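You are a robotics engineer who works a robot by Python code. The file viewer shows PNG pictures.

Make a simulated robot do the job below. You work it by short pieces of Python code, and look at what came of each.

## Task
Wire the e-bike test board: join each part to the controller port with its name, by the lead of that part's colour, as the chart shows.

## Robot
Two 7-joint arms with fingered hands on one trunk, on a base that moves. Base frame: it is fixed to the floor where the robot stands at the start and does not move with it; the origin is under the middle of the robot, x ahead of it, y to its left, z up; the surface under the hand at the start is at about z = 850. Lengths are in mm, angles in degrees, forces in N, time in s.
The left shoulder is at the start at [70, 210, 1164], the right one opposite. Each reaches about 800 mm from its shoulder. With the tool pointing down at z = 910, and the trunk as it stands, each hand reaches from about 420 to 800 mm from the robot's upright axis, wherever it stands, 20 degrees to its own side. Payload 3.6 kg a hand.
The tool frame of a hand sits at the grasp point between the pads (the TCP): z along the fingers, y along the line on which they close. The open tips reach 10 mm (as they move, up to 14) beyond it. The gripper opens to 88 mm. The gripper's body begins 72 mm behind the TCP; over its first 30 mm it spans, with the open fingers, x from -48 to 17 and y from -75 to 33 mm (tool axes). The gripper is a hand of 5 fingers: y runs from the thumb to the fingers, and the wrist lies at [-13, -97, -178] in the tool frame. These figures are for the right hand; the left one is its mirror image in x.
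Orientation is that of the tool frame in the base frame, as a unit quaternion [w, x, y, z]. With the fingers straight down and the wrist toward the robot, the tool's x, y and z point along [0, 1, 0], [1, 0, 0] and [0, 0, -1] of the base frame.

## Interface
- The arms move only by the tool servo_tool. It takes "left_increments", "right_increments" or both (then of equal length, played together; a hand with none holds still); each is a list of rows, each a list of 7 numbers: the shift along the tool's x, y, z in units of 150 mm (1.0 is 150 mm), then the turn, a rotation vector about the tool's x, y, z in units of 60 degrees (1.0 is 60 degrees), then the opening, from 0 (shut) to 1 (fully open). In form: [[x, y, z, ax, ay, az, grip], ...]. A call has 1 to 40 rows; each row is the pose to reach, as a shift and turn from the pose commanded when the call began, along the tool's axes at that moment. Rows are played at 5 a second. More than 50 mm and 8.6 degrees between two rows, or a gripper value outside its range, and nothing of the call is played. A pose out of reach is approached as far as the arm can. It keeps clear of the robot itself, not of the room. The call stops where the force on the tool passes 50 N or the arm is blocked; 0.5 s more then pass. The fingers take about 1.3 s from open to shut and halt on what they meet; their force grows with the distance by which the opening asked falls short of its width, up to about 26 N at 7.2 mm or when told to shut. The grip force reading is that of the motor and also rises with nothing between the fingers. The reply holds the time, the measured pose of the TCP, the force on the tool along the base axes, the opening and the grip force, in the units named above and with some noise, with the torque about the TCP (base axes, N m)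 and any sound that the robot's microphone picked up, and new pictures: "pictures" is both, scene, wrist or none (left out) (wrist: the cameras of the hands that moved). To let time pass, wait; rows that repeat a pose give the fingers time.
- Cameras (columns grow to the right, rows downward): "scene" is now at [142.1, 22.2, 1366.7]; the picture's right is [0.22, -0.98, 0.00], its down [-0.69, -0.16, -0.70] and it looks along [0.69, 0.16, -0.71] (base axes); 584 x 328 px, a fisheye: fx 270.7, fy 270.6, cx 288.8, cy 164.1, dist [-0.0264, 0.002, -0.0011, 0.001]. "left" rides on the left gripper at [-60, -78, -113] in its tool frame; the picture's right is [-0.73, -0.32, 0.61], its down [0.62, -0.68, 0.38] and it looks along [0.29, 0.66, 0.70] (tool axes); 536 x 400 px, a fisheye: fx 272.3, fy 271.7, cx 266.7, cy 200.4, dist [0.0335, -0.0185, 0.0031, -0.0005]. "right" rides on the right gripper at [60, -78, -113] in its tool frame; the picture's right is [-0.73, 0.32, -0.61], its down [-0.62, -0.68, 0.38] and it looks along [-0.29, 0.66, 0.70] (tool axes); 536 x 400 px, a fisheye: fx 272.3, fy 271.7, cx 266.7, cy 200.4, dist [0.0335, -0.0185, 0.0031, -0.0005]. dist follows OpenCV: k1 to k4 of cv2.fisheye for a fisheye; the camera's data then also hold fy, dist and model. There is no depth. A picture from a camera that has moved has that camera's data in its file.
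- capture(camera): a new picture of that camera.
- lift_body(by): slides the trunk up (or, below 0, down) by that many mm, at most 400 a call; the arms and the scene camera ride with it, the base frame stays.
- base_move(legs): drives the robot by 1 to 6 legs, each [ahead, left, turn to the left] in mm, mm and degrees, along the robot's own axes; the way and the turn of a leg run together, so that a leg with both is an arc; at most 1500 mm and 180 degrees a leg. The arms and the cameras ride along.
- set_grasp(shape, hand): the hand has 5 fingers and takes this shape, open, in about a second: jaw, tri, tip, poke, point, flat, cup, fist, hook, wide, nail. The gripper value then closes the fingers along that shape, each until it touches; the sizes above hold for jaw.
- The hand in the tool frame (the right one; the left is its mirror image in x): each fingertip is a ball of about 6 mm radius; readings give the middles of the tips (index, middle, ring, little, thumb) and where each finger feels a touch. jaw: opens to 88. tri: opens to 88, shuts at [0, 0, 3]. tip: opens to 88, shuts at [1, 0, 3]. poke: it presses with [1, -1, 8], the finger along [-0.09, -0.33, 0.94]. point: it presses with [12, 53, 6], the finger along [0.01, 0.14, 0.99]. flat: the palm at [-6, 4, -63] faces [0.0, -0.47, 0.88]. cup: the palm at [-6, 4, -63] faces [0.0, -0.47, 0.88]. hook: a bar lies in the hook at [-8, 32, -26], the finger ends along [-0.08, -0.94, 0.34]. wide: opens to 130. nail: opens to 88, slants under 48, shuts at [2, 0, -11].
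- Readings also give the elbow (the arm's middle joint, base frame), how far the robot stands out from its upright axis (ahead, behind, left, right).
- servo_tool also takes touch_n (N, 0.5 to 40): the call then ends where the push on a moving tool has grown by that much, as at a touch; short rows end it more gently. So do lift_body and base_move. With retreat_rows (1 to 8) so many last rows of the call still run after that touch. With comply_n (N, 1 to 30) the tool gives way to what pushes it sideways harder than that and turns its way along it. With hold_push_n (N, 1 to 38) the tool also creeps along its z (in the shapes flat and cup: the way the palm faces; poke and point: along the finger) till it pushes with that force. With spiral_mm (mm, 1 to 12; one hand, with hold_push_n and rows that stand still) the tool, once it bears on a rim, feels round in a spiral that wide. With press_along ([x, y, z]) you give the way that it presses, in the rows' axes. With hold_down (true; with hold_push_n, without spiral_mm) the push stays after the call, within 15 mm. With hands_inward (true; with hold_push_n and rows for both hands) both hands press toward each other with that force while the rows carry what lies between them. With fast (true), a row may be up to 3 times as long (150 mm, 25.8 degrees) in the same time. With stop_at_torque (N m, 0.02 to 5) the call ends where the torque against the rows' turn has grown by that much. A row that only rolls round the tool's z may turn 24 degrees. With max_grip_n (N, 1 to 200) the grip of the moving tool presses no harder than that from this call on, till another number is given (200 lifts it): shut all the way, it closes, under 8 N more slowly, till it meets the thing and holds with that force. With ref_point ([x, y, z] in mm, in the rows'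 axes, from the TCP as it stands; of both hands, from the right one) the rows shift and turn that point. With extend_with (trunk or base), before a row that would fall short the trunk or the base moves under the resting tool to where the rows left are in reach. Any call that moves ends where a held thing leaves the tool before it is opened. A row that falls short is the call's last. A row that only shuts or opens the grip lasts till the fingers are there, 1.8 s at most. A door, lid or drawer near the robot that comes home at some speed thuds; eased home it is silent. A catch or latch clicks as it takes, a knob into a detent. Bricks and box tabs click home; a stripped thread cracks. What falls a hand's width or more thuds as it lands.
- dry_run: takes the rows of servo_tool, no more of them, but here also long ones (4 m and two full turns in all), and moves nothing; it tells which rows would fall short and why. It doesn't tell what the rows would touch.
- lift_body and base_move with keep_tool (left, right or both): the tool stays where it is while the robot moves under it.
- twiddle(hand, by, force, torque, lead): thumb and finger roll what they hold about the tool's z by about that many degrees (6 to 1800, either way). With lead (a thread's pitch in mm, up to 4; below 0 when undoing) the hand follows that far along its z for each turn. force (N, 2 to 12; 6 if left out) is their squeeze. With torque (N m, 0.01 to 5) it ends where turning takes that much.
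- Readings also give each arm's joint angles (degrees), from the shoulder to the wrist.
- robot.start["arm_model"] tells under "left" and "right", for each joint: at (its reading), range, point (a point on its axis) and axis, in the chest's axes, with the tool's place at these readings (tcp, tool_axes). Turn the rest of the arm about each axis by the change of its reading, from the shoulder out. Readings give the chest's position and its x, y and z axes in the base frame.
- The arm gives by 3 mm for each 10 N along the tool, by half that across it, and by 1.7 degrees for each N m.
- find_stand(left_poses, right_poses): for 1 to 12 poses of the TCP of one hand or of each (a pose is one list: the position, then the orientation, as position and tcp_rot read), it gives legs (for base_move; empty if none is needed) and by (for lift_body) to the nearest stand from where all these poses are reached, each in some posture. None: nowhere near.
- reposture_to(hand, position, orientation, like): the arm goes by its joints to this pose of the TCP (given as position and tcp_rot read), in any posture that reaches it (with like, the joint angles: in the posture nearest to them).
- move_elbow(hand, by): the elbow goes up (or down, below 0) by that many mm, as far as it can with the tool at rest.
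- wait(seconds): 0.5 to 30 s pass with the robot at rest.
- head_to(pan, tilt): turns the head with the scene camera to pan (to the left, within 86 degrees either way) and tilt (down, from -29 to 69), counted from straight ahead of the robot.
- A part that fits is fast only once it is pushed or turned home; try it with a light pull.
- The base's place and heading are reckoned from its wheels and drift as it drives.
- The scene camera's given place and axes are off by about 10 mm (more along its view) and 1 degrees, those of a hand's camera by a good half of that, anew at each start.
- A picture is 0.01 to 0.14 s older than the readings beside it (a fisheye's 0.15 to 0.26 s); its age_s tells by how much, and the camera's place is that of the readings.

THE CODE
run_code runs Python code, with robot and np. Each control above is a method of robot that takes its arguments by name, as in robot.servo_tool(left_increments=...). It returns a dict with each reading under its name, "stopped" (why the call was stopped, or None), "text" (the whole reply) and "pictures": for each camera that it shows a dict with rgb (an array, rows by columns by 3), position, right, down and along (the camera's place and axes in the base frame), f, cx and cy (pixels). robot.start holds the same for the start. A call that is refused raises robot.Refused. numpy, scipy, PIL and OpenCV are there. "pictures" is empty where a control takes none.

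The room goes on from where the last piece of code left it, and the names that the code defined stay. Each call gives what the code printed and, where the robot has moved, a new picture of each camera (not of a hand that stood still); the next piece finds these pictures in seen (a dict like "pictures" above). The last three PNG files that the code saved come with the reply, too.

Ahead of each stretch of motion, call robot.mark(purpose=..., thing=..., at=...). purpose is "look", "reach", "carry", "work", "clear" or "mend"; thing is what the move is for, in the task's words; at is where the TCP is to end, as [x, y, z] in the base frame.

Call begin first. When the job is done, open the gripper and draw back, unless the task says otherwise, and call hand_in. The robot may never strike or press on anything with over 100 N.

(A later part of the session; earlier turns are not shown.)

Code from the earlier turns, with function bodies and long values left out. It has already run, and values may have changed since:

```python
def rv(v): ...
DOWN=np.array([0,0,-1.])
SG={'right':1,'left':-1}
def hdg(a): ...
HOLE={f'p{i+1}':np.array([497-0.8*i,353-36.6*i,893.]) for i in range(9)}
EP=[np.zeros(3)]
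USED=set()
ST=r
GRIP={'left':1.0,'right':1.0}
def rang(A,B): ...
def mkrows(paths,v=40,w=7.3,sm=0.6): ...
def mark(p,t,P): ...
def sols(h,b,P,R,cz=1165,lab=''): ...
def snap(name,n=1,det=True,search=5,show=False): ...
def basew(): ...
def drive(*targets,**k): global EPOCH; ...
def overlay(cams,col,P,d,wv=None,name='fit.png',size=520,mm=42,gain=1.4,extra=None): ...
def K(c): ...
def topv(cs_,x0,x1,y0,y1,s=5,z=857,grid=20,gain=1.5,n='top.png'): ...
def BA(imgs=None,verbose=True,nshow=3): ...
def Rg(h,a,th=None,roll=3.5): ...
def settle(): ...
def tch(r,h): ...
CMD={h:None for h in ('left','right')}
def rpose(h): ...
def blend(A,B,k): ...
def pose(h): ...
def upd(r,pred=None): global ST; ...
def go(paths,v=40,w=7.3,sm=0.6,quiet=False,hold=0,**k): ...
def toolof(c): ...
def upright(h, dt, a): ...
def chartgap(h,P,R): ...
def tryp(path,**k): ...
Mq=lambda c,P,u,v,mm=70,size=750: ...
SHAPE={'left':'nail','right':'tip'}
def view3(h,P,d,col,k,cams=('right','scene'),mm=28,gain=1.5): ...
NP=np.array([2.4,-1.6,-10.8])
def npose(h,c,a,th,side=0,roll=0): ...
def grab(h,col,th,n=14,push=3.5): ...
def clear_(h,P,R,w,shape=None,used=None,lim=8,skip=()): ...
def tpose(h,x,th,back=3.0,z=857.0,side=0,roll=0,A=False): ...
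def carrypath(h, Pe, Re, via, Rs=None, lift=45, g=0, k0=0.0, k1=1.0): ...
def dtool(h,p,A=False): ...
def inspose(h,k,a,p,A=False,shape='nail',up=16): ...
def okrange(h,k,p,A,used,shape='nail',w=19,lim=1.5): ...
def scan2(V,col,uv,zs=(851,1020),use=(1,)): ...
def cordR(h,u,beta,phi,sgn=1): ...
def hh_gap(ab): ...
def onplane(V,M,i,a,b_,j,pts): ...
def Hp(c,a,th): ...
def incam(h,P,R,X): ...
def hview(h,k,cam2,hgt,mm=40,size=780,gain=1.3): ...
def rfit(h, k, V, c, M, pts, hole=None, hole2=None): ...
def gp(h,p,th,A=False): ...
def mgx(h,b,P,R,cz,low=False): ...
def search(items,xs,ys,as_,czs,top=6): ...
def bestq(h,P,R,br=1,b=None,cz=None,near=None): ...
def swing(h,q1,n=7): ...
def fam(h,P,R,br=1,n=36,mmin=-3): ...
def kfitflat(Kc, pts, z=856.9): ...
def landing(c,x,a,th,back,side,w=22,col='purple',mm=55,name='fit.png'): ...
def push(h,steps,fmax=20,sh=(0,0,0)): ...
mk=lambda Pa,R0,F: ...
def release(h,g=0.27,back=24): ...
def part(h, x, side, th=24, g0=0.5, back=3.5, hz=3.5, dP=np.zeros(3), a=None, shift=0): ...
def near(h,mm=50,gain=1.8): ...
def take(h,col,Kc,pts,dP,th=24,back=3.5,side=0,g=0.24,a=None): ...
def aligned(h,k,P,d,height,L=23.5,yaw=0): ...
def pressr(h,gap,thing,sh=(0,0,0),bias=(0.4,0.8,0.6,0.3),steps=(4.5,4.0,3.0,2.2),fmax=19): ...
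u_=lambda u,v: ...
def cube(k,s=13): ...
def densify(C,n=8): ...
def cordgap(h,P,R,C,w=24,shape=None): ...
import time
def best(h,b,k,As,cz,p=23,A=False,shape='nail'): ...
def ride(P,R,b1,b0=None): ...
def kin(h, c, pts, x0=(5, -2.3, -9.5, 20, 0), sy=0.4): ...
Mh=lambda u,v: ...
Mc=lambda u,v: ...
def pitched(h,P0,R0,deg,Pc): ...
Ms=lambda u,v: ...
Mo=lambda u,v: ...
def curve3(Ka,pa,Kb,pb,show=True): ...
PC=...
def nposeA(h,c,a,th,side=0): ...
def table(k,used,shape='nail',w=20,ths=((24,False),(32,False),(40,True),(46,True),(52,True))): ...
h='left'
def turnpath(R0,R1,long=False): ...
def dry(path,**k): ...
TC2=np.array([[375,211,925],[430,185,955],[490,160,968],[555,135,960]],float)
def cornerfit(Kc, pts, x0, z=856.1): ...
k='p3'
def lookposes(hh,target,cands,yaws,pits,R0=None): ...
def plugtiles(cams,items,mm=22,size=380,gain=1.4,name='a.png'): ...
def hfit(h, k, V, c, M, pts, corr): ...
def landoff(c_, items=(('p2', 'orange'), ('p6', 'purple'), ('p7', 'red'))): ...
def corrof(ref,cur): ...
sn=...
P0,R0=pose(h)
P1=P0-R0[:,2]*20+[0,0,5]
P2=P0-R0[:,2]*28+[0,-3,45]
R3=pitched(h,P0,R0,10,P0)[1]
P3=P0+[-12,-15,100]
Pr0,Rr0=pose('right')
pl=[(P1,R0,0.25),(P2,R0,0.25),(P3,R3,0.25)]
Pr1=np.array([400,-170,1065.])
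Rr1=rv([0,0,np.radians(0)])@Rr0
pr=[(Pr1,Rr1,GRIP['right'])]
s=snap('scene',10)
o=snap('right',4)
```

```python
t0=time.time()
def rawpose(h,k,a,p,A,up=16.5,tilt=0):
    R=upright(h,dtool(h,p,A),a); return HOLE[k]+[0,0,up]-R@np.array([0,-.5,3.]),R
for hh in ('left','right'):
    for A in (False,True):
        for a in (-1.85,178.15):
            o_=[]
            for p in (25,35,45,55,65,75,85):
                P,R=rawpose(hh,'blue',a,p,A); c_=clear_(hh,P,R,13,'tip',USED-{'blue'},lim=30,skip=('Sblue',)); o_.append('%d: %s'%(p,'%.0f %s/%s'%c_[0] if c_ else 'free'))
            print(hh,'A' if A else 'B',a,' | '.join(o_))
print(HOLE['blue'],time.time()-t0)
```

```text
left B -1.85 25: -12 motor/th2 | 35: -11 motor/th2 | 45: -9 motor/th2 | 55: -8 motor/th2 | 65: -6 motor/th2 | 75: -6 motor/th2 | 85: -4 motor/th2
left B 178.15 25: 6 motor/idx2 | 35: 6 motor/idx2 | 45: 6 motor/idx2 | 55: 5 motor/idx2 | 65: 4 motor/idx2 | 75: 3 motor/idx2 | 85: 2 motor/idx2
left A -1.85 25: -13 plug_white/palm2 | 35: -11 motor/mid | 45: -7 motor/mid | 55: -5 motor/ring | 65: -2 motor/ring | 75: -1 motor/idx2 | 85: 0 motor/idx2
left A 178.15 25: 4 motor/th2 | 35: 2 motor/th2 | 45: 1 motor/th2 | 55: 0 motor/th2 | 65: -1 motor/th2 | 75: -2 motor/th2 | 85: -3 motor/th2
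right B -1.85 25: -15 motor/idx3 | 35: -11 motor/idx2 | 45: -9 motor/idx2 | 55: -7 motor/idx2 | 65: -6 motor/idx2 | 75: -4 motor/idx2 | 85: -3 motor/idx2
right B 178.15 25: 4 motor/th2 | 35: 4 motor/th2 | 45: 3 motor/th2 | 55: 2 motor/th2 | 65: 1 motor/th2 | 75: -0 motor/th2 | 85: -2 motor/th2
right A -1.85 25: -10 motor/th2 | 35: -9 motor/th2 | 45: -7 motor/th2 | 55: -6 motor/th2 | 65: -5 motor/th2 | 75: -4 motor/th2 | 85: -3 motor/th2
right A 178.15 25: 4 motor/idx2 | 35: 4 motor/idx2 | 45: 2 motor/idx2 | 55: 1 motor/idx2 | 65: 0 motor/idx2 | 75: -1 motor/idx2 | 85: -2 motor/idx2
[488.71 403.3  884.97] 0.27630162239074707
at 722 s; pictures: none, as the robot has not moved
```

```python
t0=time.time()
def basefree(b,m=25):
    c_,s_=np.cos(np.radians(b[2])),np.sin(np.radians(b[2])); ok=True
    for L in [(295,505),(340,505),(295,550),(340,550),(790,550),(835,550),(790,505)]:
        u=(L[0]-b[0])*c_+(L[1]-b[1])*s_; v=-(L[0]-b[0])*s_+(L[1]-b[1])*c_
        if abs(u)<267+m and abs(v)<240+m: ok=False
    return ok and np.hypot(max(0,255-b[0]),max(0,b[1]-560))>75
for hh,A in (('left',False),('right',False),('left',True),('right',True)):
  for p in (37,50,62):
    P,R=rawpose(hh,'blue',178.15,p,A); out=[]
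    for x_ in range(-20,800,80):
        for y_ in range(-140,1000,80):
            if not 350<np.hypot(x_-P[0],y_-P[1])<800: continue
            a0=np.degrees(np.arctan2(P[1]-y_,P[0]-x_))
            for da in (-75,-50,-25,0,25,50,75):
                b=(x_,y_,round(a0+da))
                if basefree(b): out.append((round(mgx(hh,b,P,R,1320,True)),b))
    out.sort(key=lambda t:-t[0]); fr=[o for o in out if o[1][1]<400][:3]
    print(hh,'A' if A else 'B',p,out[:3],'front',fr)
print(time.time()-t0)
```

```text
left B 37 [(42, (700, 820, -142)), (39, (620, 820, -157)), (36, (620, 820, -132))] front [(29, (140, -140, -18)), (27, (140, -60, -22)), (23, (60, 20, -33))]
left B 50 [(39, (700, 820, -142)), (35, (620, 820, -132)), (34, (540, 820, -147))] front [(32, (140, -140, -18)), (31, (60, -60, -28)), (30, (60, -140, -23))]
left B 62 [(45, (780, 820, -175)), (39, (700, 820, -167)), (35, (540, 820, -147))] front [(34, (60, -140, -23)), (32, (60, -60, -28)), (32, (140, -140, -18))]
right B 37 [(31, (220, 980, 10)), (27, (140, 900, 20)), (25, (140, 820, 25))] front [(3, (140, 180, 82)), (-1, (140, 100, 91)), (-2, (-20, 340, 82))]
right B 50 [(32, (140, 980, 16)), (30, (140, 900, 20)), (30, (220, 980, 10))] front [(19, (140, 100, 116)), (9, (-20, 340, 82)), (9, (60, 180, 102))]
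right B 62 [(35, (140, 980, 16)), (34, (60, 900, 26)), (33, (60, 980, 22))] front [(27, (140, 100, 116)), (21, (60, 180, 102)), (19, (140, 20, 123))]
left A 37 [(59, (380, 980, -104)), (58, (460, 900, -86)), (56, (300, 900, -94))] front [(18, (140, 260, -28)), (15, (60, 340, -42)), (11, (140, 180, -43))]
left A 50 [(60, (220, 980, -115)), (59, (300, 980, -97)), (56, (380, 980, -104))] front [(34, (140, 260, -53)), (30, (140, 260, -28)), (27, (60, 340, -42))]
left A 62 [(60, (300, 980, -97)), (58, (220, 980, -90)), (57, (220, 980, -115))] front [(39, (140, 180, -43)), (37, (60, 340, -42)), (36, (60, 340, -67))]
right A 37 [(50, (140, 100, 66)), (45, (140, -60, 78)), (45, (140, 20, 73))] front [(50, (140, 100, 66)), (45, (140, -60, 78)), (45, (140, 20, 73))]
right A 50 [(55, (140, -140, 107)), (54, (140, -60, 103)), (49, (60, 180, 77))] front [(55, (140, -140, 107)), (54, (140, -60, 103)), (49, (60, 180, 77))]
right A 62 [(61, (60, -60, 97)), (60, (140, -60, 78)), (54, (140, -140, 82))] front [(61, (60, -60, 97)), (60, (140, -60, 78)), (54, (140, -140, 82))]
5.258749485015869
at 722 s; pictures: none, as the robot has not moved
```

```python
Pi,Ri=rawpose('left','blue',178.15,37,False); xB2=np.array([692,-113,856.1,278.]); Pg,Rg_=tpose('left',xB2,37,back=3,z=856.4)
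for b in [tuple(np.round(basew())),(140,-60,-22),(60,20,-33),(110,20,-28),(130,40,-30),(100,60,-40)]:
    print(b); sols('left',b,Pg,Rg_,1322,'  grasp'); sols('left',b,Pi,Ri,1322,'  socket')
o1=search([('left',Pi,Ri),('left',Pi+[0,0,40],Ri),('left',Pg,Rg_)],[60,90,120,150],[-100,-60,-20,20,60],[-45,-35,-25,-15],[1322,1260],top=8)
```

```text
(np.float64(74.0), np.float64(79.0), np.float64(-21.0))
  grasp | m -5 q [  77    2 -150   56 -170   29    9] E [361 205 -95] | m 38 q [ 51  16 -87  56   5 -33 129] E [ 306  265 -187]
  socket | m 17 q [  74   -5  130   75   22   62 -119] E [ 359  203 -100] | m 14 q [  69   -9  121   75 -148  -65   55] E [ 350  187 -121]
(140, -60, -22)
  grasp | m -3 q [  77   32 -142   92  167   47    6] E [327 354 -80] | m 42 q [ 10  31 -37  92   1 -38  92] E [ 138  353 -262]
  socket | m 27 q [  62    5  120   81   41   49 -142] E [ 329  263 -153] | m 26 q [  59    4  116   81 -133  -52   35] E [ 323  256 -165]
(60, 20, -33)
  grasp | m -9 q [  13   -3   13   76 -174   39 -144] E [ 165  202 -292] | m 45 q [ 36  41 -68  76   0 -35 126] E [ 223  388 -195]
  socket | m 22 q [  65   12  124   74   35   58 -134] E [ 328  298 -139] | m 20 q [  62   11  121   74 -139  -60   44] E [ 324  291 -150]
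(110, 20, -28)
  grasp | m -11 q [ 50  39 -94  83 176  43 -34] E [ 263  377 -167] | m 41 q [ 12  19 -27  83  -2 -40  84] E [ 156  297 -281]
  socket | m 24 q [  65    2  122   85   40   53 -137] E [ 339  243 -142] | m 24 q [  65    2  122   85 -140  -53   43] E [ 339  243 -142]
(130, 40, -30)
  grasp | m -8 q [ 19  30 -47  86 173  44 -70] E [ 178  343 -254] | m 38 q [  9  16 -24  86  -6 -42  85] E [ 140  283 -289]
  socket | m 21 q [  64   -1  123   91   45   51 -140] E [ 338  226 -147] | m 21 q [  64   -1  123   91 -135  -51   40] E [ 338  226 -147]
(100, 60, -40)
  grasp | m -9 q [ 23  42 -54  86 174  44 -54] E [ 178  396 -217] | m 39 q [  5  17 -11  86  -4 -41  80] E [ 122  292 -291]
  socket | m 23 q [  60    8  123   89   51   55 -143] E [ 321  273 -162] | m 23 q [  60    8  123   89 -129  -55   37] E [ 321  273 -162]
   (32, (150, -100, -25), 1260, [33, 32, 34])
   (30, (120, -60, -35), 1260, [30, 31, 36])
   (29, (90, -100, -35), 1260, [29, 29, 40])
   (29, (120, -20, -35), 1260, [29, 31, 32])
   (29, (150, -100, -35), 1260, [31, 31, 29])
   (29, (150, -100, -25), 1322, [29, 31, 46])
   (29, (150, -60, -35), 1260, [29, 33, 30])
   (29, (150, -20, -35), 1260, [31, 30, 29])
at 722 s; pictures: none, as the robot has not moved
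```

```python
Ks,Ko=K(s),K(o); Pq=np.array([660,-170,860.])
overlay([Ks,Ko],None,Pq,DOWN,mm=150,size=760,gain=1.9,name='a.png',extra=[[x_,y_,850.3] for x_ in (550,600,650,700,750) for y_ in (-150,-200)])
U4=USED|{'blue','p1','green'}; table('p4',U4,ths=((28,False),(34,False),(40,False),(46,True),(52,True)))
```

```text
p4 left nail B28 [] | B34 [(-100, -75), (80, 105)] | B40 [(-120, -60), (55, 110)] | A46 [(-130, -115)] | A52 [(-135, -115)]
   p4 right nail B28 [] | B34 [(-105, -80), (75, 95)] | B40 [(-120, -70), (65, 120)] | A46 [(110, 125)] | A52 [(110, 135)]
at 722 s; pictures: a.png
```

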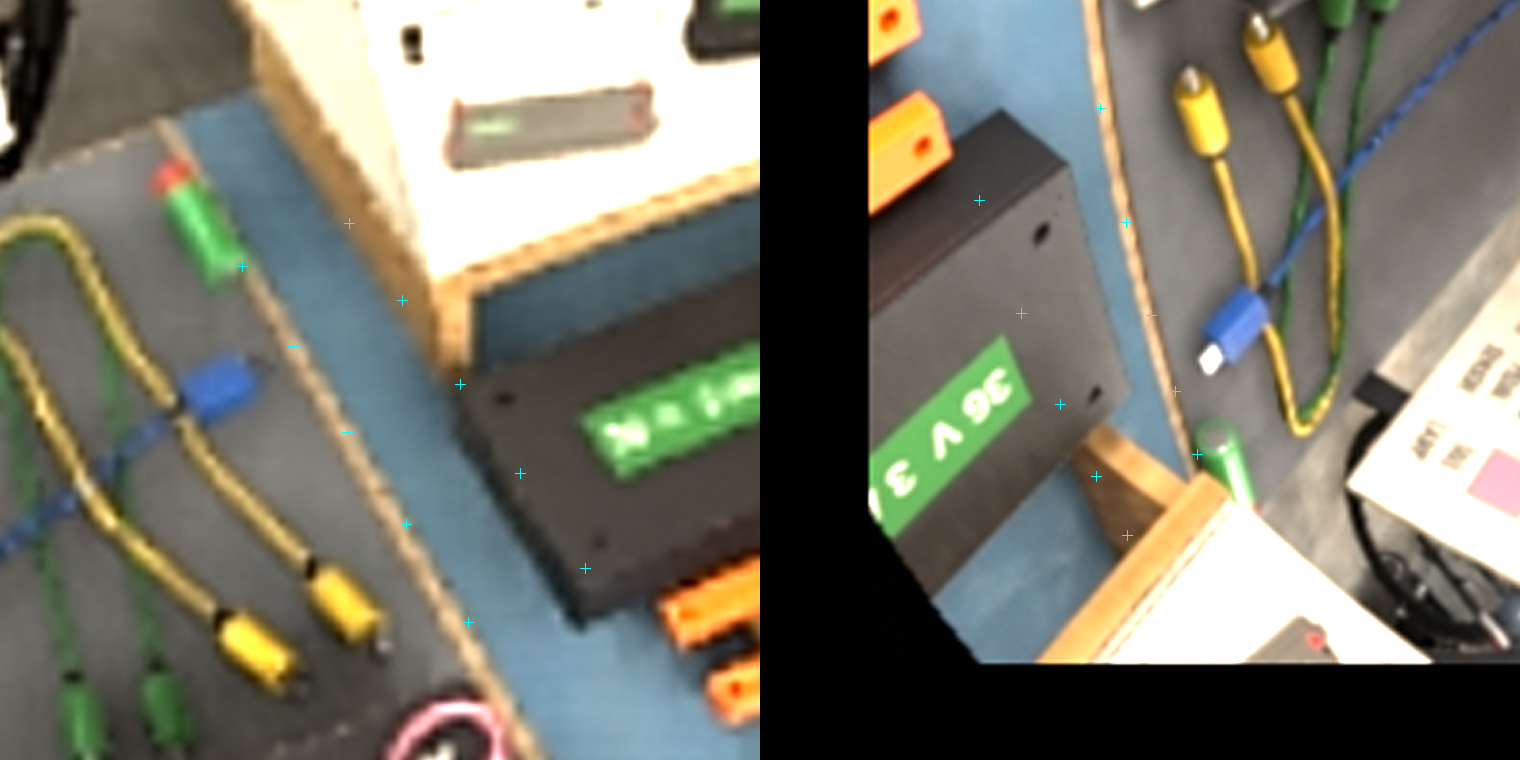

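```python
h='left'; b=basew(); xY1=np.array([575,-75,856.8,199.])
for th in (25,32):
    P,R=npose(h,np.r_[xY1[:2],854.3]-3.5*hdg(xY1[3]),xY1[3],th); sols(h,b,P,R,1323,'Y1 grasp %d'%th); print('   ',clear_(h,P,R,24,'nail',lim=25),cordgap(h,P,R,PC,24,'nail'))
for p in [(715,75,200),(715,75,220),(715,60,240),(720,90,210),(725,60,260)]:
    P,R=npose(h,np.r_[p[:2],854.3],p[2],25); sols(h,b,P,R,1323,str(p)+' chart %d'%chartgap(h,P,R))
print(ST['left_joint angles'])
```

```text
Y1 grasp 25 | m 39 q [  61   20 -105   52  -41   32  132] E [ 324  288 -150] | m 40 q [ 52  21 -84  52 114 -39 -39] E [ 304  291 -180]
    [(-2.4, 'mat', 'th1')] (63, 'cam')
Y1 grasp 32 | m 30 q [ 49  16 -73  42 -65  50 135] E [ 301  269 -192] | m 30 q [ 49  16 -73  42 115 -50 -45] E [ 301  269 -192]
    [(-6.1, 'mat', 'lit')] (70, 'cam')
(715, 75, 200) chart 40 far
(715, 75, 220) chart 84 | m 4 q [ 51  19 -49  16 -74  54 123] E [ 310  289 -171] | m 4 q [ 51  19 -49  16 106 -54 -57] E [ 310  289 -171]
(715, 60, 240) chart 127 | m 31 q [  65   33 -116   50   -9   14  132] E [ 309  353 -126] | m 39 q [ 41  31 -57  50  91 -31 -11] E [ 260  348 -195]
(720, 90, 210) chart 57 far
(725, 60, 260) chart 155 | m 32 q [  44   36  -72   60 -131   21 -124] E [ 260  366 -182] | m 49 q [ 39  34 -60  60  48 -25  47] E [ 248  359 -199]
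[48.5, 103.8, -112.8, 137.3, -81.4, -30.0, 73.2]
at 722 s; pictures: none, as the robot has not moved
```

```python
for p in [(720,-54,235),(735,60,240)]:
    P,R=npose(h,np.r_[p[:2],854.3],p[2],25); sols(h,b,P,R,1323,str(p)+' chart %d'%chartgap(h,P,R))
Pg,Rg_=npose(h,np.r_[xY1[:2],854.3]-3.5*hdg(xY1[3]),xY1[3],25); Ph=Pg+[0,0,45]
P0,R0=pose(h); print(rang(R0,Rg_)); Pp,Rp=npose(h,np.r_[720,-54,854.3],235,25); Pv=np.array([735,55,905.])
Rmid=Rg(h,262,35,0)
for Rs in (None,[Rmid]):
    path,a_=carrypath(h,Ph,Rg_,[[560,150,1030],[590,0,1005],Ph+[3,8,45]],Rs=Rs,lift=2,g=0.26,k1=0.85); path=path[1:]
    print(round(a_),dry({h:path},v=36,w=8.3),dry({h:path+[(Pg,Rg_,0.26),(Ph+[0,0,20],Rg_,0),(Pv,Rp,0),(Pp,Rp,0)]},v=46,w=8.5))
    rows,ab=mkrows({h:path},v=36,w=8.3); print(len(ab[h]),min(cordgap(h,P,R,PC,24,'nail')[0] for P,R in ab[h]),min(cordgap(h,P,R,TC2,24,'nail')[0] for P,R in ab[h]),min(hh_gap({'left':ab['left'],'right':[pose('right')]*len(ab['left'])})))
```

```text
(720, -54, 235) chart 108 far
(735, 60, 240) chart 107 | m 28 q [  59   30 -100   39  -32   22  143] E [ 305  336 -149] | m 28 q [ 44  27 -55  39  97 -33 -21] E [ 279  327 -190]
81.29310618683036
81 (True, 'every row is in reach') (False, 'left hand would fall short: row 23, 24 (row 23: the arm is stretched; short by 3.0 mm and 0.0 degrees; the last pose is in reach with the trunk moved ')
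15 71 61 207
179 (True, 'every row is in reach') (False, 'left hand would fall short: row 34 (row 34: the arm is stretched; short by 4.0 mm and 0.0 degrees; the last pose is in reach with the trunk moved by -')
25 61 59 207
at 722 s; pictures: scene
```

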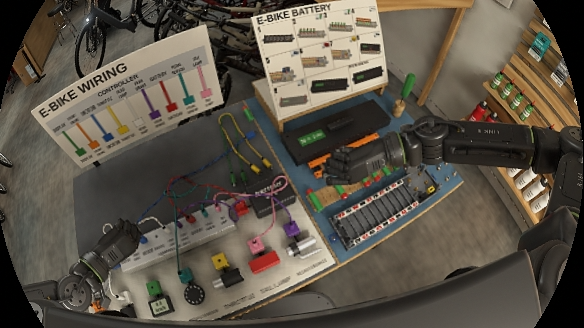

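```python
def bestp(h,b,k,As,p,A=False,cz=1323): return max((round(min(mgx(h,b,*inspose(h,k,a,p,A,'nail',up=u),cz,True) for u in (14,40))),a) for a in As)
PY1=npose(h,np.r_[xY1[:2],854.3],199,25); PG2=npose(h,np.r_[564,-37,854.3],166,25); PB2=tpose('left',xB2,37,back=3,z=856.4); PS=rawpose('left','blue',178.15,37,False)
out=[]
for x_ in (100,130,160):
    for y_ in (-20,20,60,100,140):
        for a_ in (-45,-35,-25):
            b=(x_,y_,a_); m=[round(mgx(h,b,*q,1323,True)) for q in (PY1,(Pp,Rp),PB2,PS,PG2)]
            out.append((min(m[:4]),b,m,'p1',bestp(h,b,'p1',(-90,-80),30),'p4',bestp(h,b,'p4',(-100,-88,-75),34),'green',bestp(h,b,'green',(-55,-20,0,30),25),'yellow',bestp(h,b,'yellow',(-70,-40,-10,20),25)))
out.sort(key=lambda t:-t[0]); [print(o_) for o_ in out[:16]];
```

```text
(28, (160, -20, -35), [47, 59, 40, 28, 40], 'p1', (-11, -80), 'p4', (13, -88), 'green', (-1, -55), 'yellow', (27, -70))
(27, (130, 20, -35), [55, 64, 39, 27, 36], 'p1', (-8, -90), 'p4', (8, -100), 'green', (4, -55), 'yellow', (26, -70))
(26, (130, -20, -35), [52, 66, 41, 26, 36], 'p1', (-15, -80), 'p4', (12, -75), 'green', (-1, -55), 'yellow', (26, -40))
(25, (100, -20, -35), [48, 58, 43, 25, 33], 'p1', (-21, -80), 'p4', (3, -88), 'green', (-1, 0), 'yellow', (32, -70))
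(25, (100, 20, -35), [51, 56, 41, 25, 34], 'p1', (-11, -80), 'p4', (15, -75), 'green', (2, -55), 'yellow', (28, -70))
(25, (130, 20, -45), [49, 62, 40, 25, 40], 'p1', (-10, -80), 'p4', (12, -88), 'green', (-2, -55), 'yellow', (27, -70))
(25, (160, -20, -45), [42, 54, 38, 25, 44], 'p1', (-15, -90), 'p4', (10, -88), 'green', (-6, -55), 'yellow', (28, -70))
(25, (160, 20, -35), [49, 61, 38, 25, 41], 'p1', (-2, -80), 'p4', (21, -75), 'green', (6, -55), 'yellow', (24, -70))
(24, (100, -20, -25), [48, 47, 44, 24, 28], 'p1', (-18, -80), 'p4', (8, -75), 'green', (10, 0), 'yellow', (31, -70))
(24, (130, -20, -25), [54, 58, 41, 24, 34], 'p1', (-12, -80), 'p4', (13, -75), 'green', (5, -55), 'yellow', (29, -70))
(24, (130, 100, -45), [55, 66, 36, 24, 42], 'p1', (3, -80), 'p4', (26, -75), 'green', (8, -55), 'yellow', (21, -70))
(24, (160, 60, -45), [46, 57, 36, 24, 47], 'p1', (1, -90), 'p4', (23, -88), 'green', (7, -55), 'yellow', (22, -70))
(23, (100, -20, -45), [49, 60, 44, 23, 37], 'p1', (-27, -80), 'p4', (3, -75), 'green', (-4, -20), 'yellow', (24, -70))
(23, (100, 20, -45), [52, 63, 41, 23, 38], 'p1', (-15, -80), 'p4', (10, -75), 'green', (-2, -55), 'yellow', (29, -70))
(23, (100, 20, -25), [49, 44, 43, 23, 28], 'p1', (-9, -80), 'p4', (15, -75), 'green', (12, -55), 'yellow', (28, -70))
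(23, (100, 60, -45), [54, 61, 40, 23, 40], 'p1', (-8, -90), 'p4', (14, -88), 'green', (3, -55), 'yellow', (26, -70))
at 722 s; pictures: none, as the robot has not moved
```

```python
B2_=(130,40,-32); mark('reach','yellow lead, left plug',ride(*pose('left'),B2_)[0])
r=drive(B2_); CMD['right']=rpose('right'); CMD['left']=rpose('left')
r=upd(robot.set_grasp(shape='nail',hand=h)); SHAPE[h]='nail'; GRIP[h]=1.0
s=snap('scene',4,search=9); o=snap('left',3,search=9); print(list(s['obs']),list(o['obs'])); BA(verbose=False)
s=snap('scene',8); o=snap('left',3); BA(verbose=False); print(list(s['obs']),list(o['obs']),basew(),EP[-1])
overlay([K(s)],None,np.array([520,120,870.]),DOWN,mm=300,size=1000,gain=1.5,extra=[HOLE[k_] for k_ in HOLE if k_ not in USED]+[xY1[:3],xB2[:3]])
```

```text
t 723.5 stopped: None | base [124.2, 40.8, -32.8] chest z 1324.8
  left [ 564.15  141.39 1011.5 ] F [0.0, -0.1, -0.8] w 22.5 gf 0.0 q [  48  104 -113  137  -81  -30   73]
  right [ 400.5  -268.66 1065.9 ] F [-0.9, 0.0, -0.2] w 25.0 gf 0.0 q [  88   69 -122  122  -15   25    2]
['p4', 'yellow'] []
['p4', 'yellow'] [] [127.07  37.61 -32.37] [ 1.58 -0.77  0.43]
at 724 s; pictures: scene, right, left, fit.png
```

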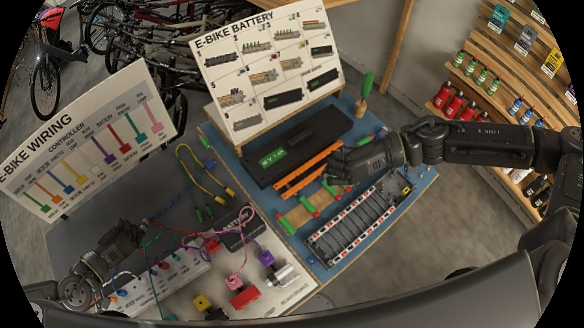

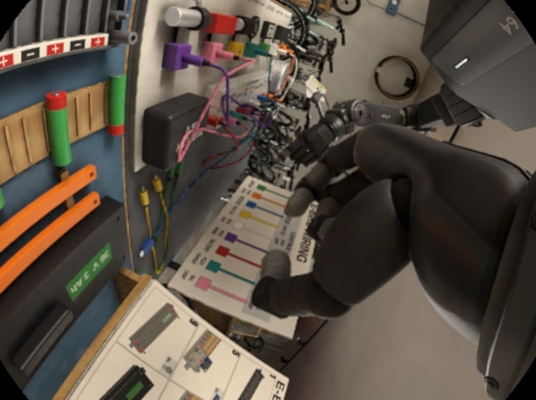

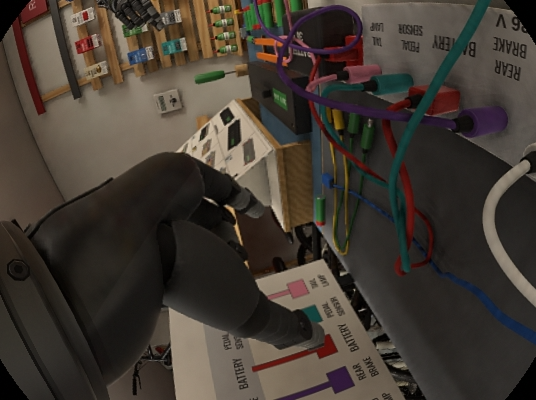

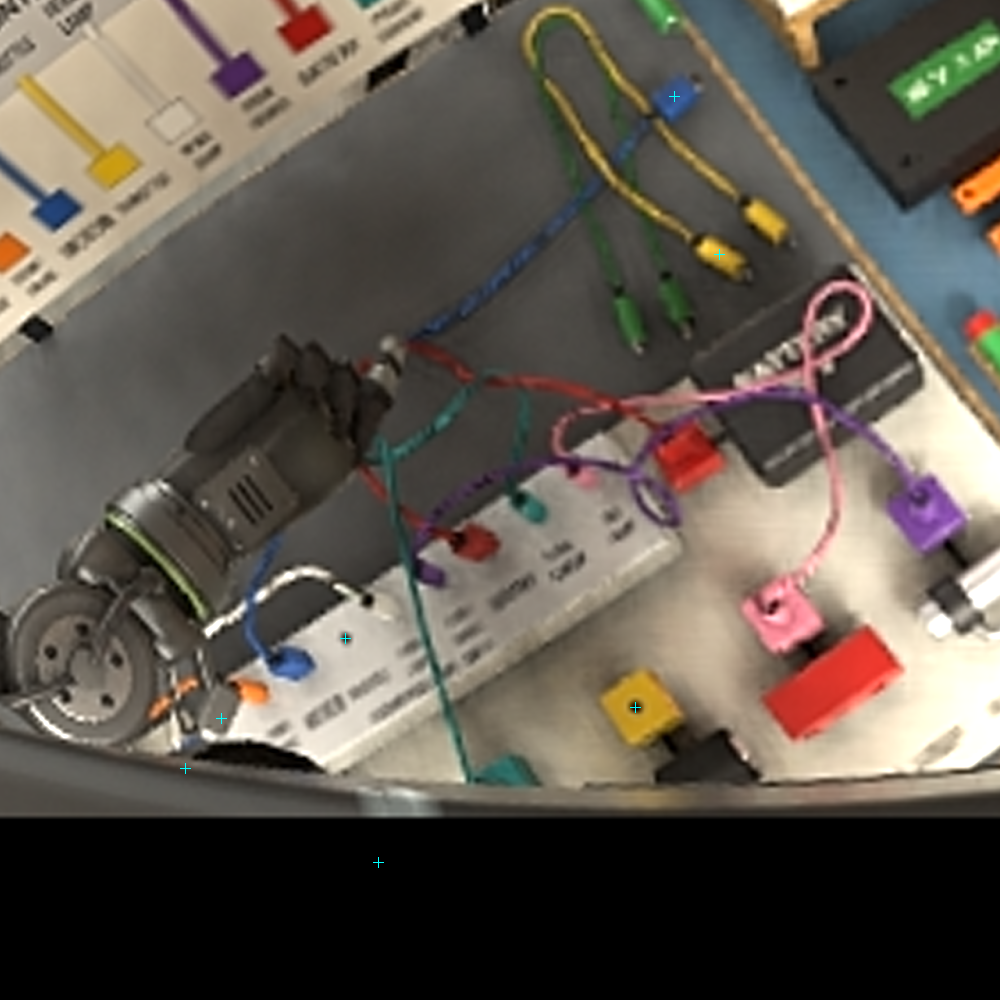

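```python
Pg,Rg_=npose(h,np.r_[xY1[:2],854.3]-3.5*hdg(xY1[3]),xY1[3],25); Ph=Pg+[0,0,40]
path,a_=carrypath(h,Ph,Rg_,[[595,20,1010],Ph+[4,10,45]],lift=2,g=0.26,k1=0.85); path=path[1:]; path[0]=path[0][:2]+(0.7,); path[1]=path[1][:2]+(0.45,)
print(dry({h:path+[(Pg,Rg_,0.26),(Ph+[0,0,20],Rg_,0),(Pv,Rp,0),(Pp,Rp,0)]},v=46,w=8.5))
if tryp({h:path},v=32,w=8):
    mark('reach','yellow lead, left plug',Pg); r=go({h:path},v=32,w=8); settle()
    c=snap(h,2); s=snap('scene',3); BA(verbose=False); Kc=K(c); Pq=xY1[:3].copy(); overlay([Kc],None,Pq,DOWN,mm=60,size=800,gain=1.7,extra=[Pq]); M=lambda u,v:Mq(Kc,Pq,u,v,60,800); dP=pose(h)[0]-toolof(c)[0]; print(dP)
```

```text
(True, 'every row is in reach')
15 rows every row is in reach
t 728.0 stopped: None | base [124.3, 40.8, -32.8] chest z 1323.4
  >> left joints allow a turn about the tool's z of [0.0, 0.0]
  left [576.62 -76.45 883.26] F [-0.5, 0.3, 0.1] w 23.4 gf 0.1 q [ 46  53 -84  93  97 -26 -12]
[ 1.1  -1.99 -1.58]
at 729 s; pictures: scene, left, fit.png
```

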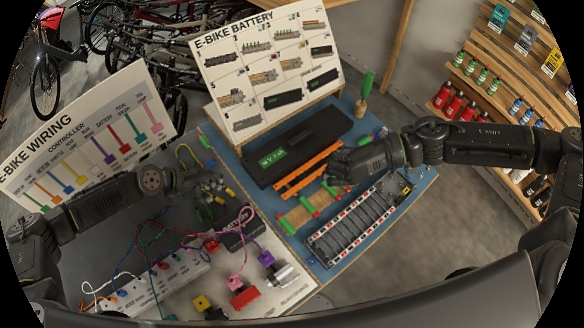

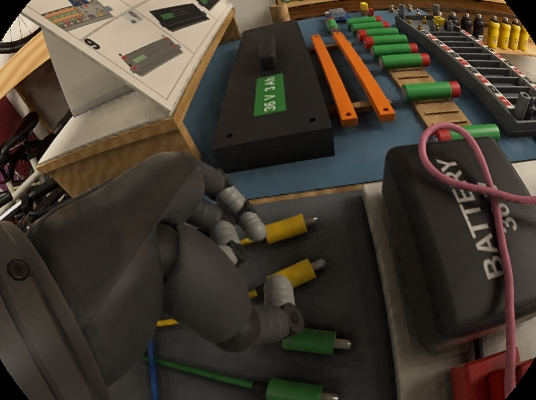

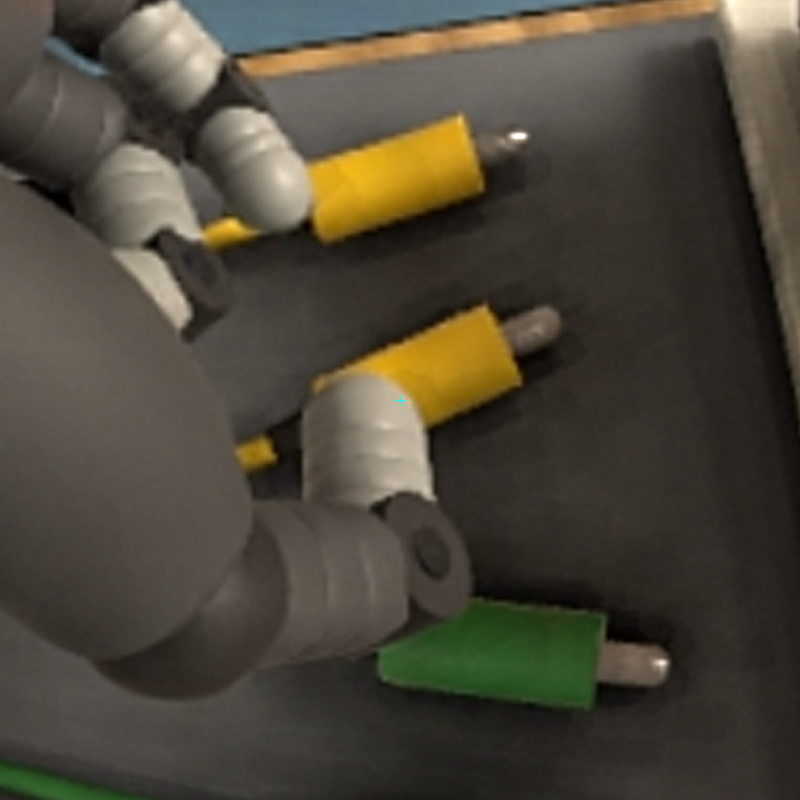

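```python
xG2,_=kfitflat(Kc,[(23.8,M(670,666)),(14,M(600,661)),(-14,M(380,640))]); xY2,_=kfitflat(Kc,[(23.8,M(528,138)),(14,M(472,153)),(-14,M(315,200))]); print(xG2,xY2)
def take(h,col,Kc,pts,dP,th=24,back=3.5,side=0,g=0.24,a=None,n=14):
    x,s1=kfitflat(Kc,pts); y=x+np.r_[0.7*dP[:2],0,0]; print(x,round(s1,2))
    Pg,R=npose(h,np.r_[y[:2],854.3]-back*hdg(y[3]),y[3] if a is None else a,th,side); z0=pose(h)[0][2]-Pg[2]
    if z0>26: go({h:[(Pg+[0,0,15],R,g)]},v=10,quiet=True); z0=15
    r=go({h:[(Pg+[0,0,min(7,z0-1.5)],R,g),(Pg,R,g)]},v=4.5,sm=0.3,touch_n=2.5,quiet=True); print('pinch z %.1f'%(pose(h)[0]+R@(NP*[SG[h],1,1]))[2],r[h+'_force'],r.get(h+'_touch'))
    return grab(h,col,th,n=n)
xi,di=take(h,'yellow',Kc,[(23.8,M(561,321)),(14,M(505,345)),(-22,M(275,448))],dP,th=25,back=2.5,g=0.23,n=16)
```

```text
[564.8  -36.41 856.8  168.31] [ 574.11 -114.37  856.8   189.27]
[572.61 -76.73 856.8  198.82] 1.02
t 731.3 stopped: stopped in row 4 (left hand): the force on the tool changed by as much as was asked; the commanded pose now lies on the row's line, as far along as the tool got | base [124.3, 40.8, -32.8] chest z 1323.4
  >> left_touch [None, None, None, None, [4.1, -37.1, -11.1]]
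  >> left joints allow a turn about the tool's z of [70.0, 0.0]
  >> stopped in row 4 (left hand) the force on the tool changed by as much as was asked; the commanded pose now lies on the row's line, as far along as the tool got
  left [573.58 -79.98 854.8 ] F [0.0, -0.5, 1.2] w 20.6 gf 0.0 q [ 43  50 -83  88  98 -25 -16]
pinch z 865.6 [0.0, -0.5, 1.2] [None, None, None, None, [4.1, -37.1, -11.1]]
   w 6.9 gf 16.4 tips [-2.7, 8.1, -9.9] [-1.3, -11.9, -11.8] touch [[1.0, 5.7, -6.1], None, None, None, [1.4, -8.2, -6.2]]
   F [-1.7, -0.8, 4.7] None [573.38 -79.28 852.7 ] t 734.2
  xi [-1.43 -1.5  -3.21 24.96 -0.45] out 7.1 along 2.4 w 7.0 touch [[1.3, 5.3, -6.7], [1.3, -8.3, -6.1]]
at 735 s; pictures: scene, left, fit.png
```

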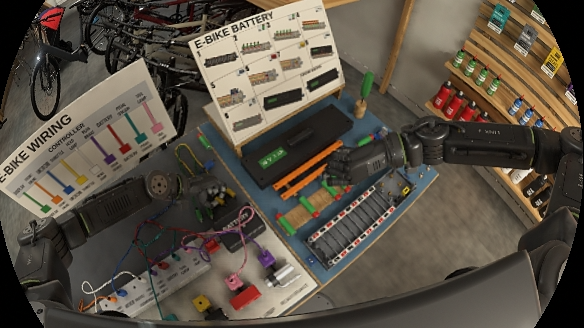

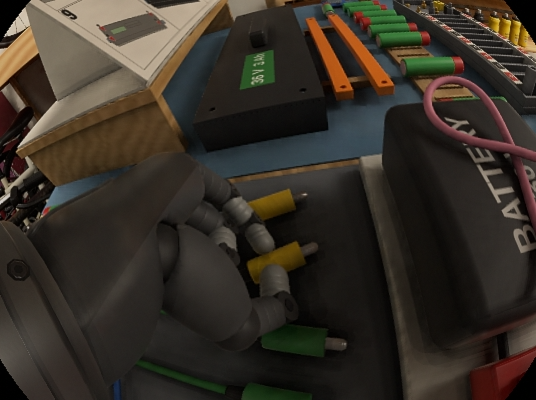

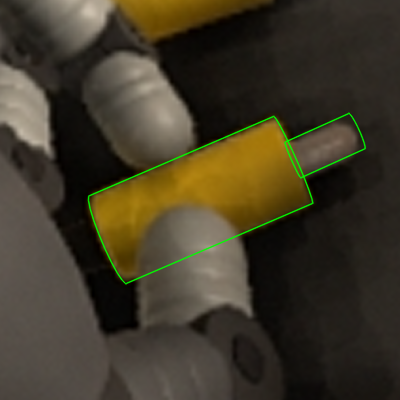

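```python
P0,R0=pose(h); dv=-28*hdg(194); P1=P0+dv+[0,0,0.9]
mark('mend','yellow plug clear of its neighbours',P1)
r=go({h:[(P0+[0,0,0.9]+0.15*dv,R0,0),(P1,R0,0)]},v=7,sm=0.3,quiet=True,max_grip_n=9); tch(r,h); print(r[h+'_force'],r['stopped'])
c,Kc,dP,M=near(h,mm=45)
```

```text
w 5.8 gf 8.3 tips [-3.3, 6.9, -10.9] [-3.9, -13.9, -10.6] touch [[-1.3, 4.1, -5.4], None, None, None, [-0.5, -9.0, -4.5]]
[-0.8, -0.3, 1.7] None
pinch [600.17 -68.06 864.39] dP [ 2.4  -1.98 -0.66]
at 736 s; pictures: scene, left, fit.png
```

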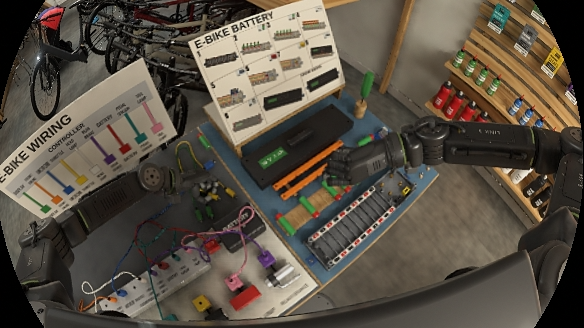

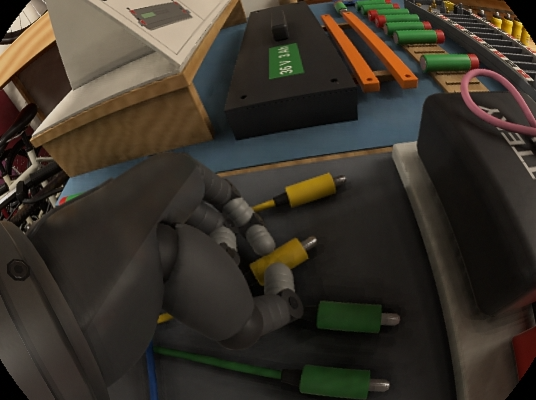

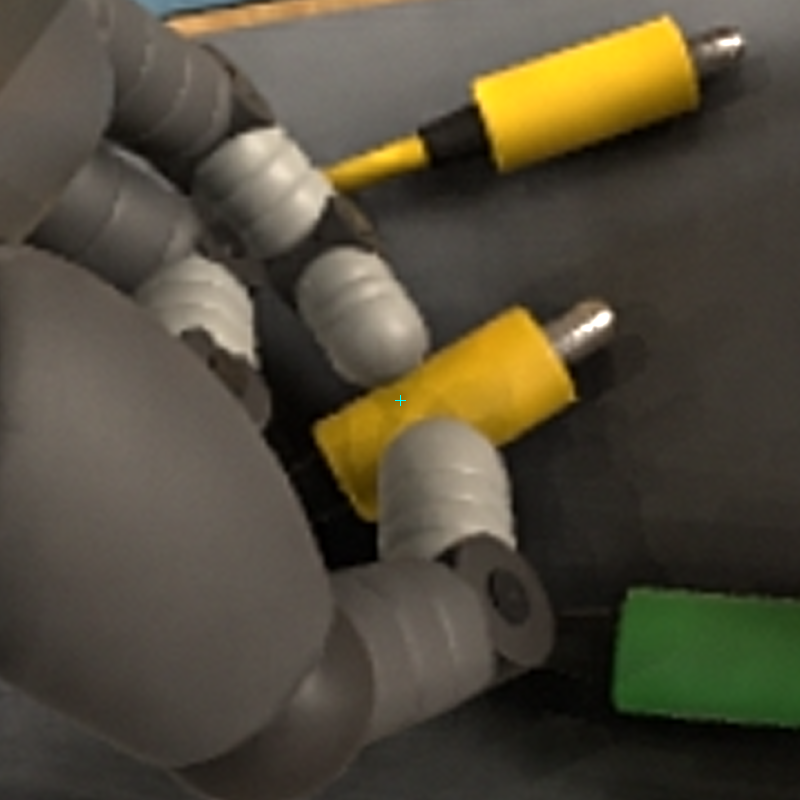

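```python
x,s1=kfitflat(Kc,[(23.8,M(613,314)),(14,M(550,352)),(-14,M(342,472))]); y=x+np.r_[0.7*dP[:2],0,0]; print(x)
Pg,R=npose(h,np.r_[y[:2],854.0]-2.5*hdg(y[3]),y[3]-2,25); P0,R0=pose(h); print(Pg-P0)
r=upd(robot.servo_tool(left_increments=[[0,0,0,0,0,0,0.2]])); GRIP[h]=0.2; CMD[h]=rpose(h)
r=go({h:[(Pg*[1,1,0]+[0,0,P0[2]-2],R,0.2),(Pg,R,0.2)]},v=3,sm=0.3,touch_n=2.5,quiet=True); print('pinch z %.1f'%(pose(h)[0]+R@(NP*[SG[h],1,1]))[2],r[h+'_force'],r.get(h+'_touch'))
xi,di=grab(h,'yellow',25,n=16)
```

```text
[596.55 -69.41 856.8  205.79]
[-1.86  0.2  -9.74]
t 739.2 stopped: stopped in row 5 (left hand): the force on the tool changed by as much as was asked; the commanded pose now lies on the row's line, as far along as the tool got | base [124.3, 40.8, -32.8] chest z 1323.6
  >> left joints allow a turn about the tool's z of [0.0, 0.0]
  >> stopped in row 5 (left hand) the force on the tool changed by as much as was asked; the commanded pose now lies on the row's line, as far along as the tool got
  left [597.13 -72.31 847.5 ] F [-2.0, -0.1, 1.9] w 18.7 gf 0.0 q [ 41  50 -80  84 100 -24 -17]
pinch z 858.3 [-2.0, -0.1, 1.9] None
   w 7.5 gf 16.3 tips [-2.5, 7.2, -11.1] [-1.6, -11.2, -11.6] touch [[-2.4, 5.7, -10.2], None, None, None, [-2.5, -7.7, -11.7]]
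   F [-0.9, 0.4, 3.2] None [597.24 -73.21 845.5 ] t 741.8
  xi [-5.16 -1.69 -9.91 25.01 -1.97] out -0.0 along 3.4 w 7.4 touch [[-1.9, 5.4, -10.3], [-1.4, -6.8, -12.0]]
at 743 s; pictures: scene, left, fit.png
```

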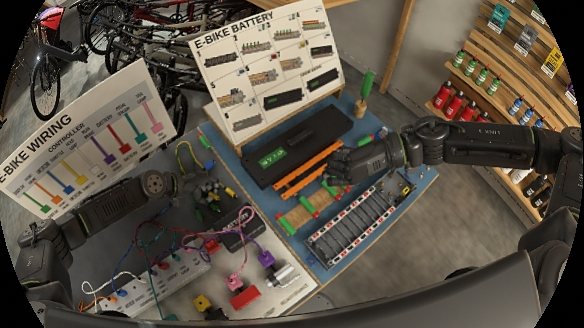

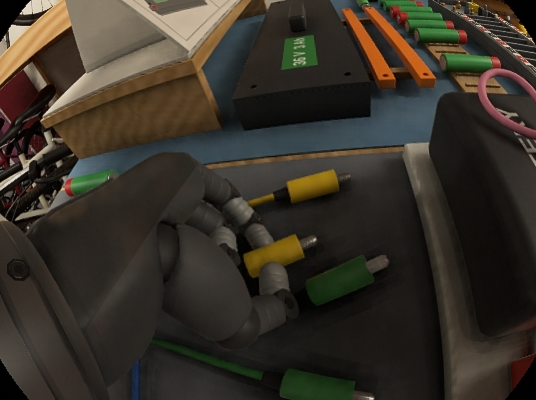

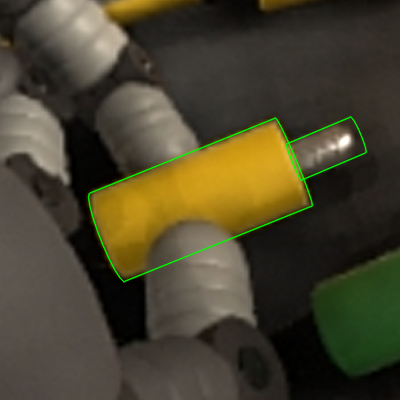

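```python
P0,R0=pose(h); Pp,Rp=npose(h,np.r_[np.array([720,-54])-3.4*hdg(235)[:2],855.5],235,25); Rv=Rg(h,228,25,0)
mark('carry','yellow plug off the blue cord',Pp)
pth=[(P0+[0,0,45],R0,0),(np.array([655,-5,925.]),blend((P0,R0),(P0,Rv),0.6)[1],0),(np.array([718,48,905.]),Rv,0)]
rows,ab=mkrows({h:pth},v=22,w=6); print(min(chartgap(h,P,R) for P,R in ab[h]))
if tryp({h:pth},v=22,w=6):
    r=go({h:pth},v=22,w=6); tch(r,h)
    s=snap('scene',6); o=snap('right',4); BA(verbose=False)
    overlay([K(s),K(o)],None,np.array([720,-30,865.]),DOWN,mm=150,size=760,gain=1.8,name='a.png')
```

```text
101.41315490756779
13 rows every row is in reach
t 746.2 stopped: None | base [124.3, 40.8, -32.8] chest z 1324.0
  >> left_touch [[-2.8, 5.4, -11.0], None, None, None, [-1.8, -6.9, -11.6]]
  >> left joints allow a turn about the tool's z of [0.0, 0.0]
  left [718.17  48.46 904.91] F [-0.3, 0.7, -0.1] w 6.5 gf 15.8 q [ 40  67 -74  85 111 -21 -13]
   w 6.5 gf 15.8 tips [-2.8, 8.1, -9.8] [-1.6, -11.2, -11.6] touch [[-2.8, 5.4, -11.0], None, None, None, [-1.8, -6.9, -11.6]]
at 746 s; pictures: scene, left, a.png
```

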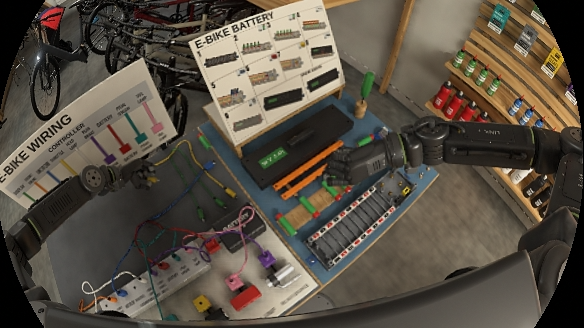

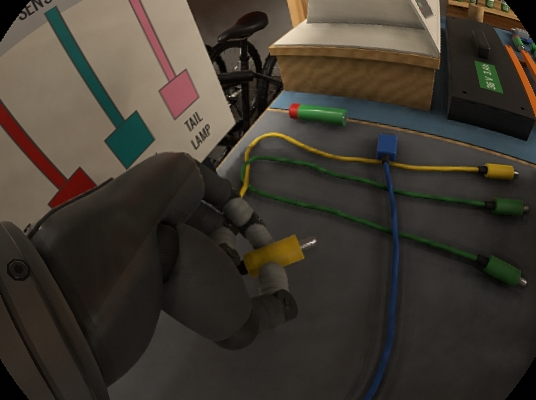

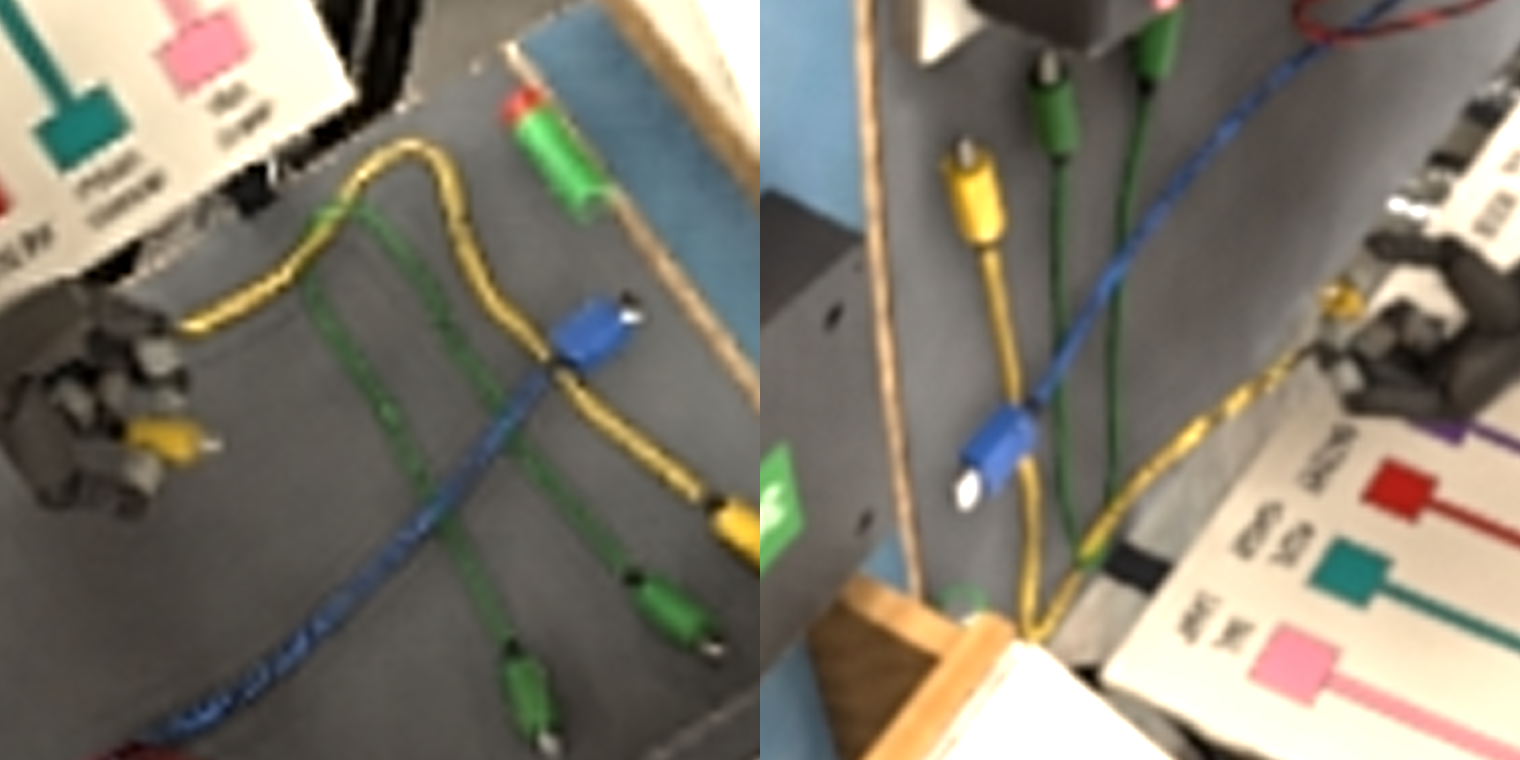

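```python
c=snap(h,2); BA(verbose=False); topv([c],560,840,-150,110,s=3.2,z=853,n='a.png',gain=1.9); topv([s],560,840,-150,110,s=3.2,z=853,n='b.png',gain=1.9)
```

```text
at 746 s; pictures: a.png, b.png
```

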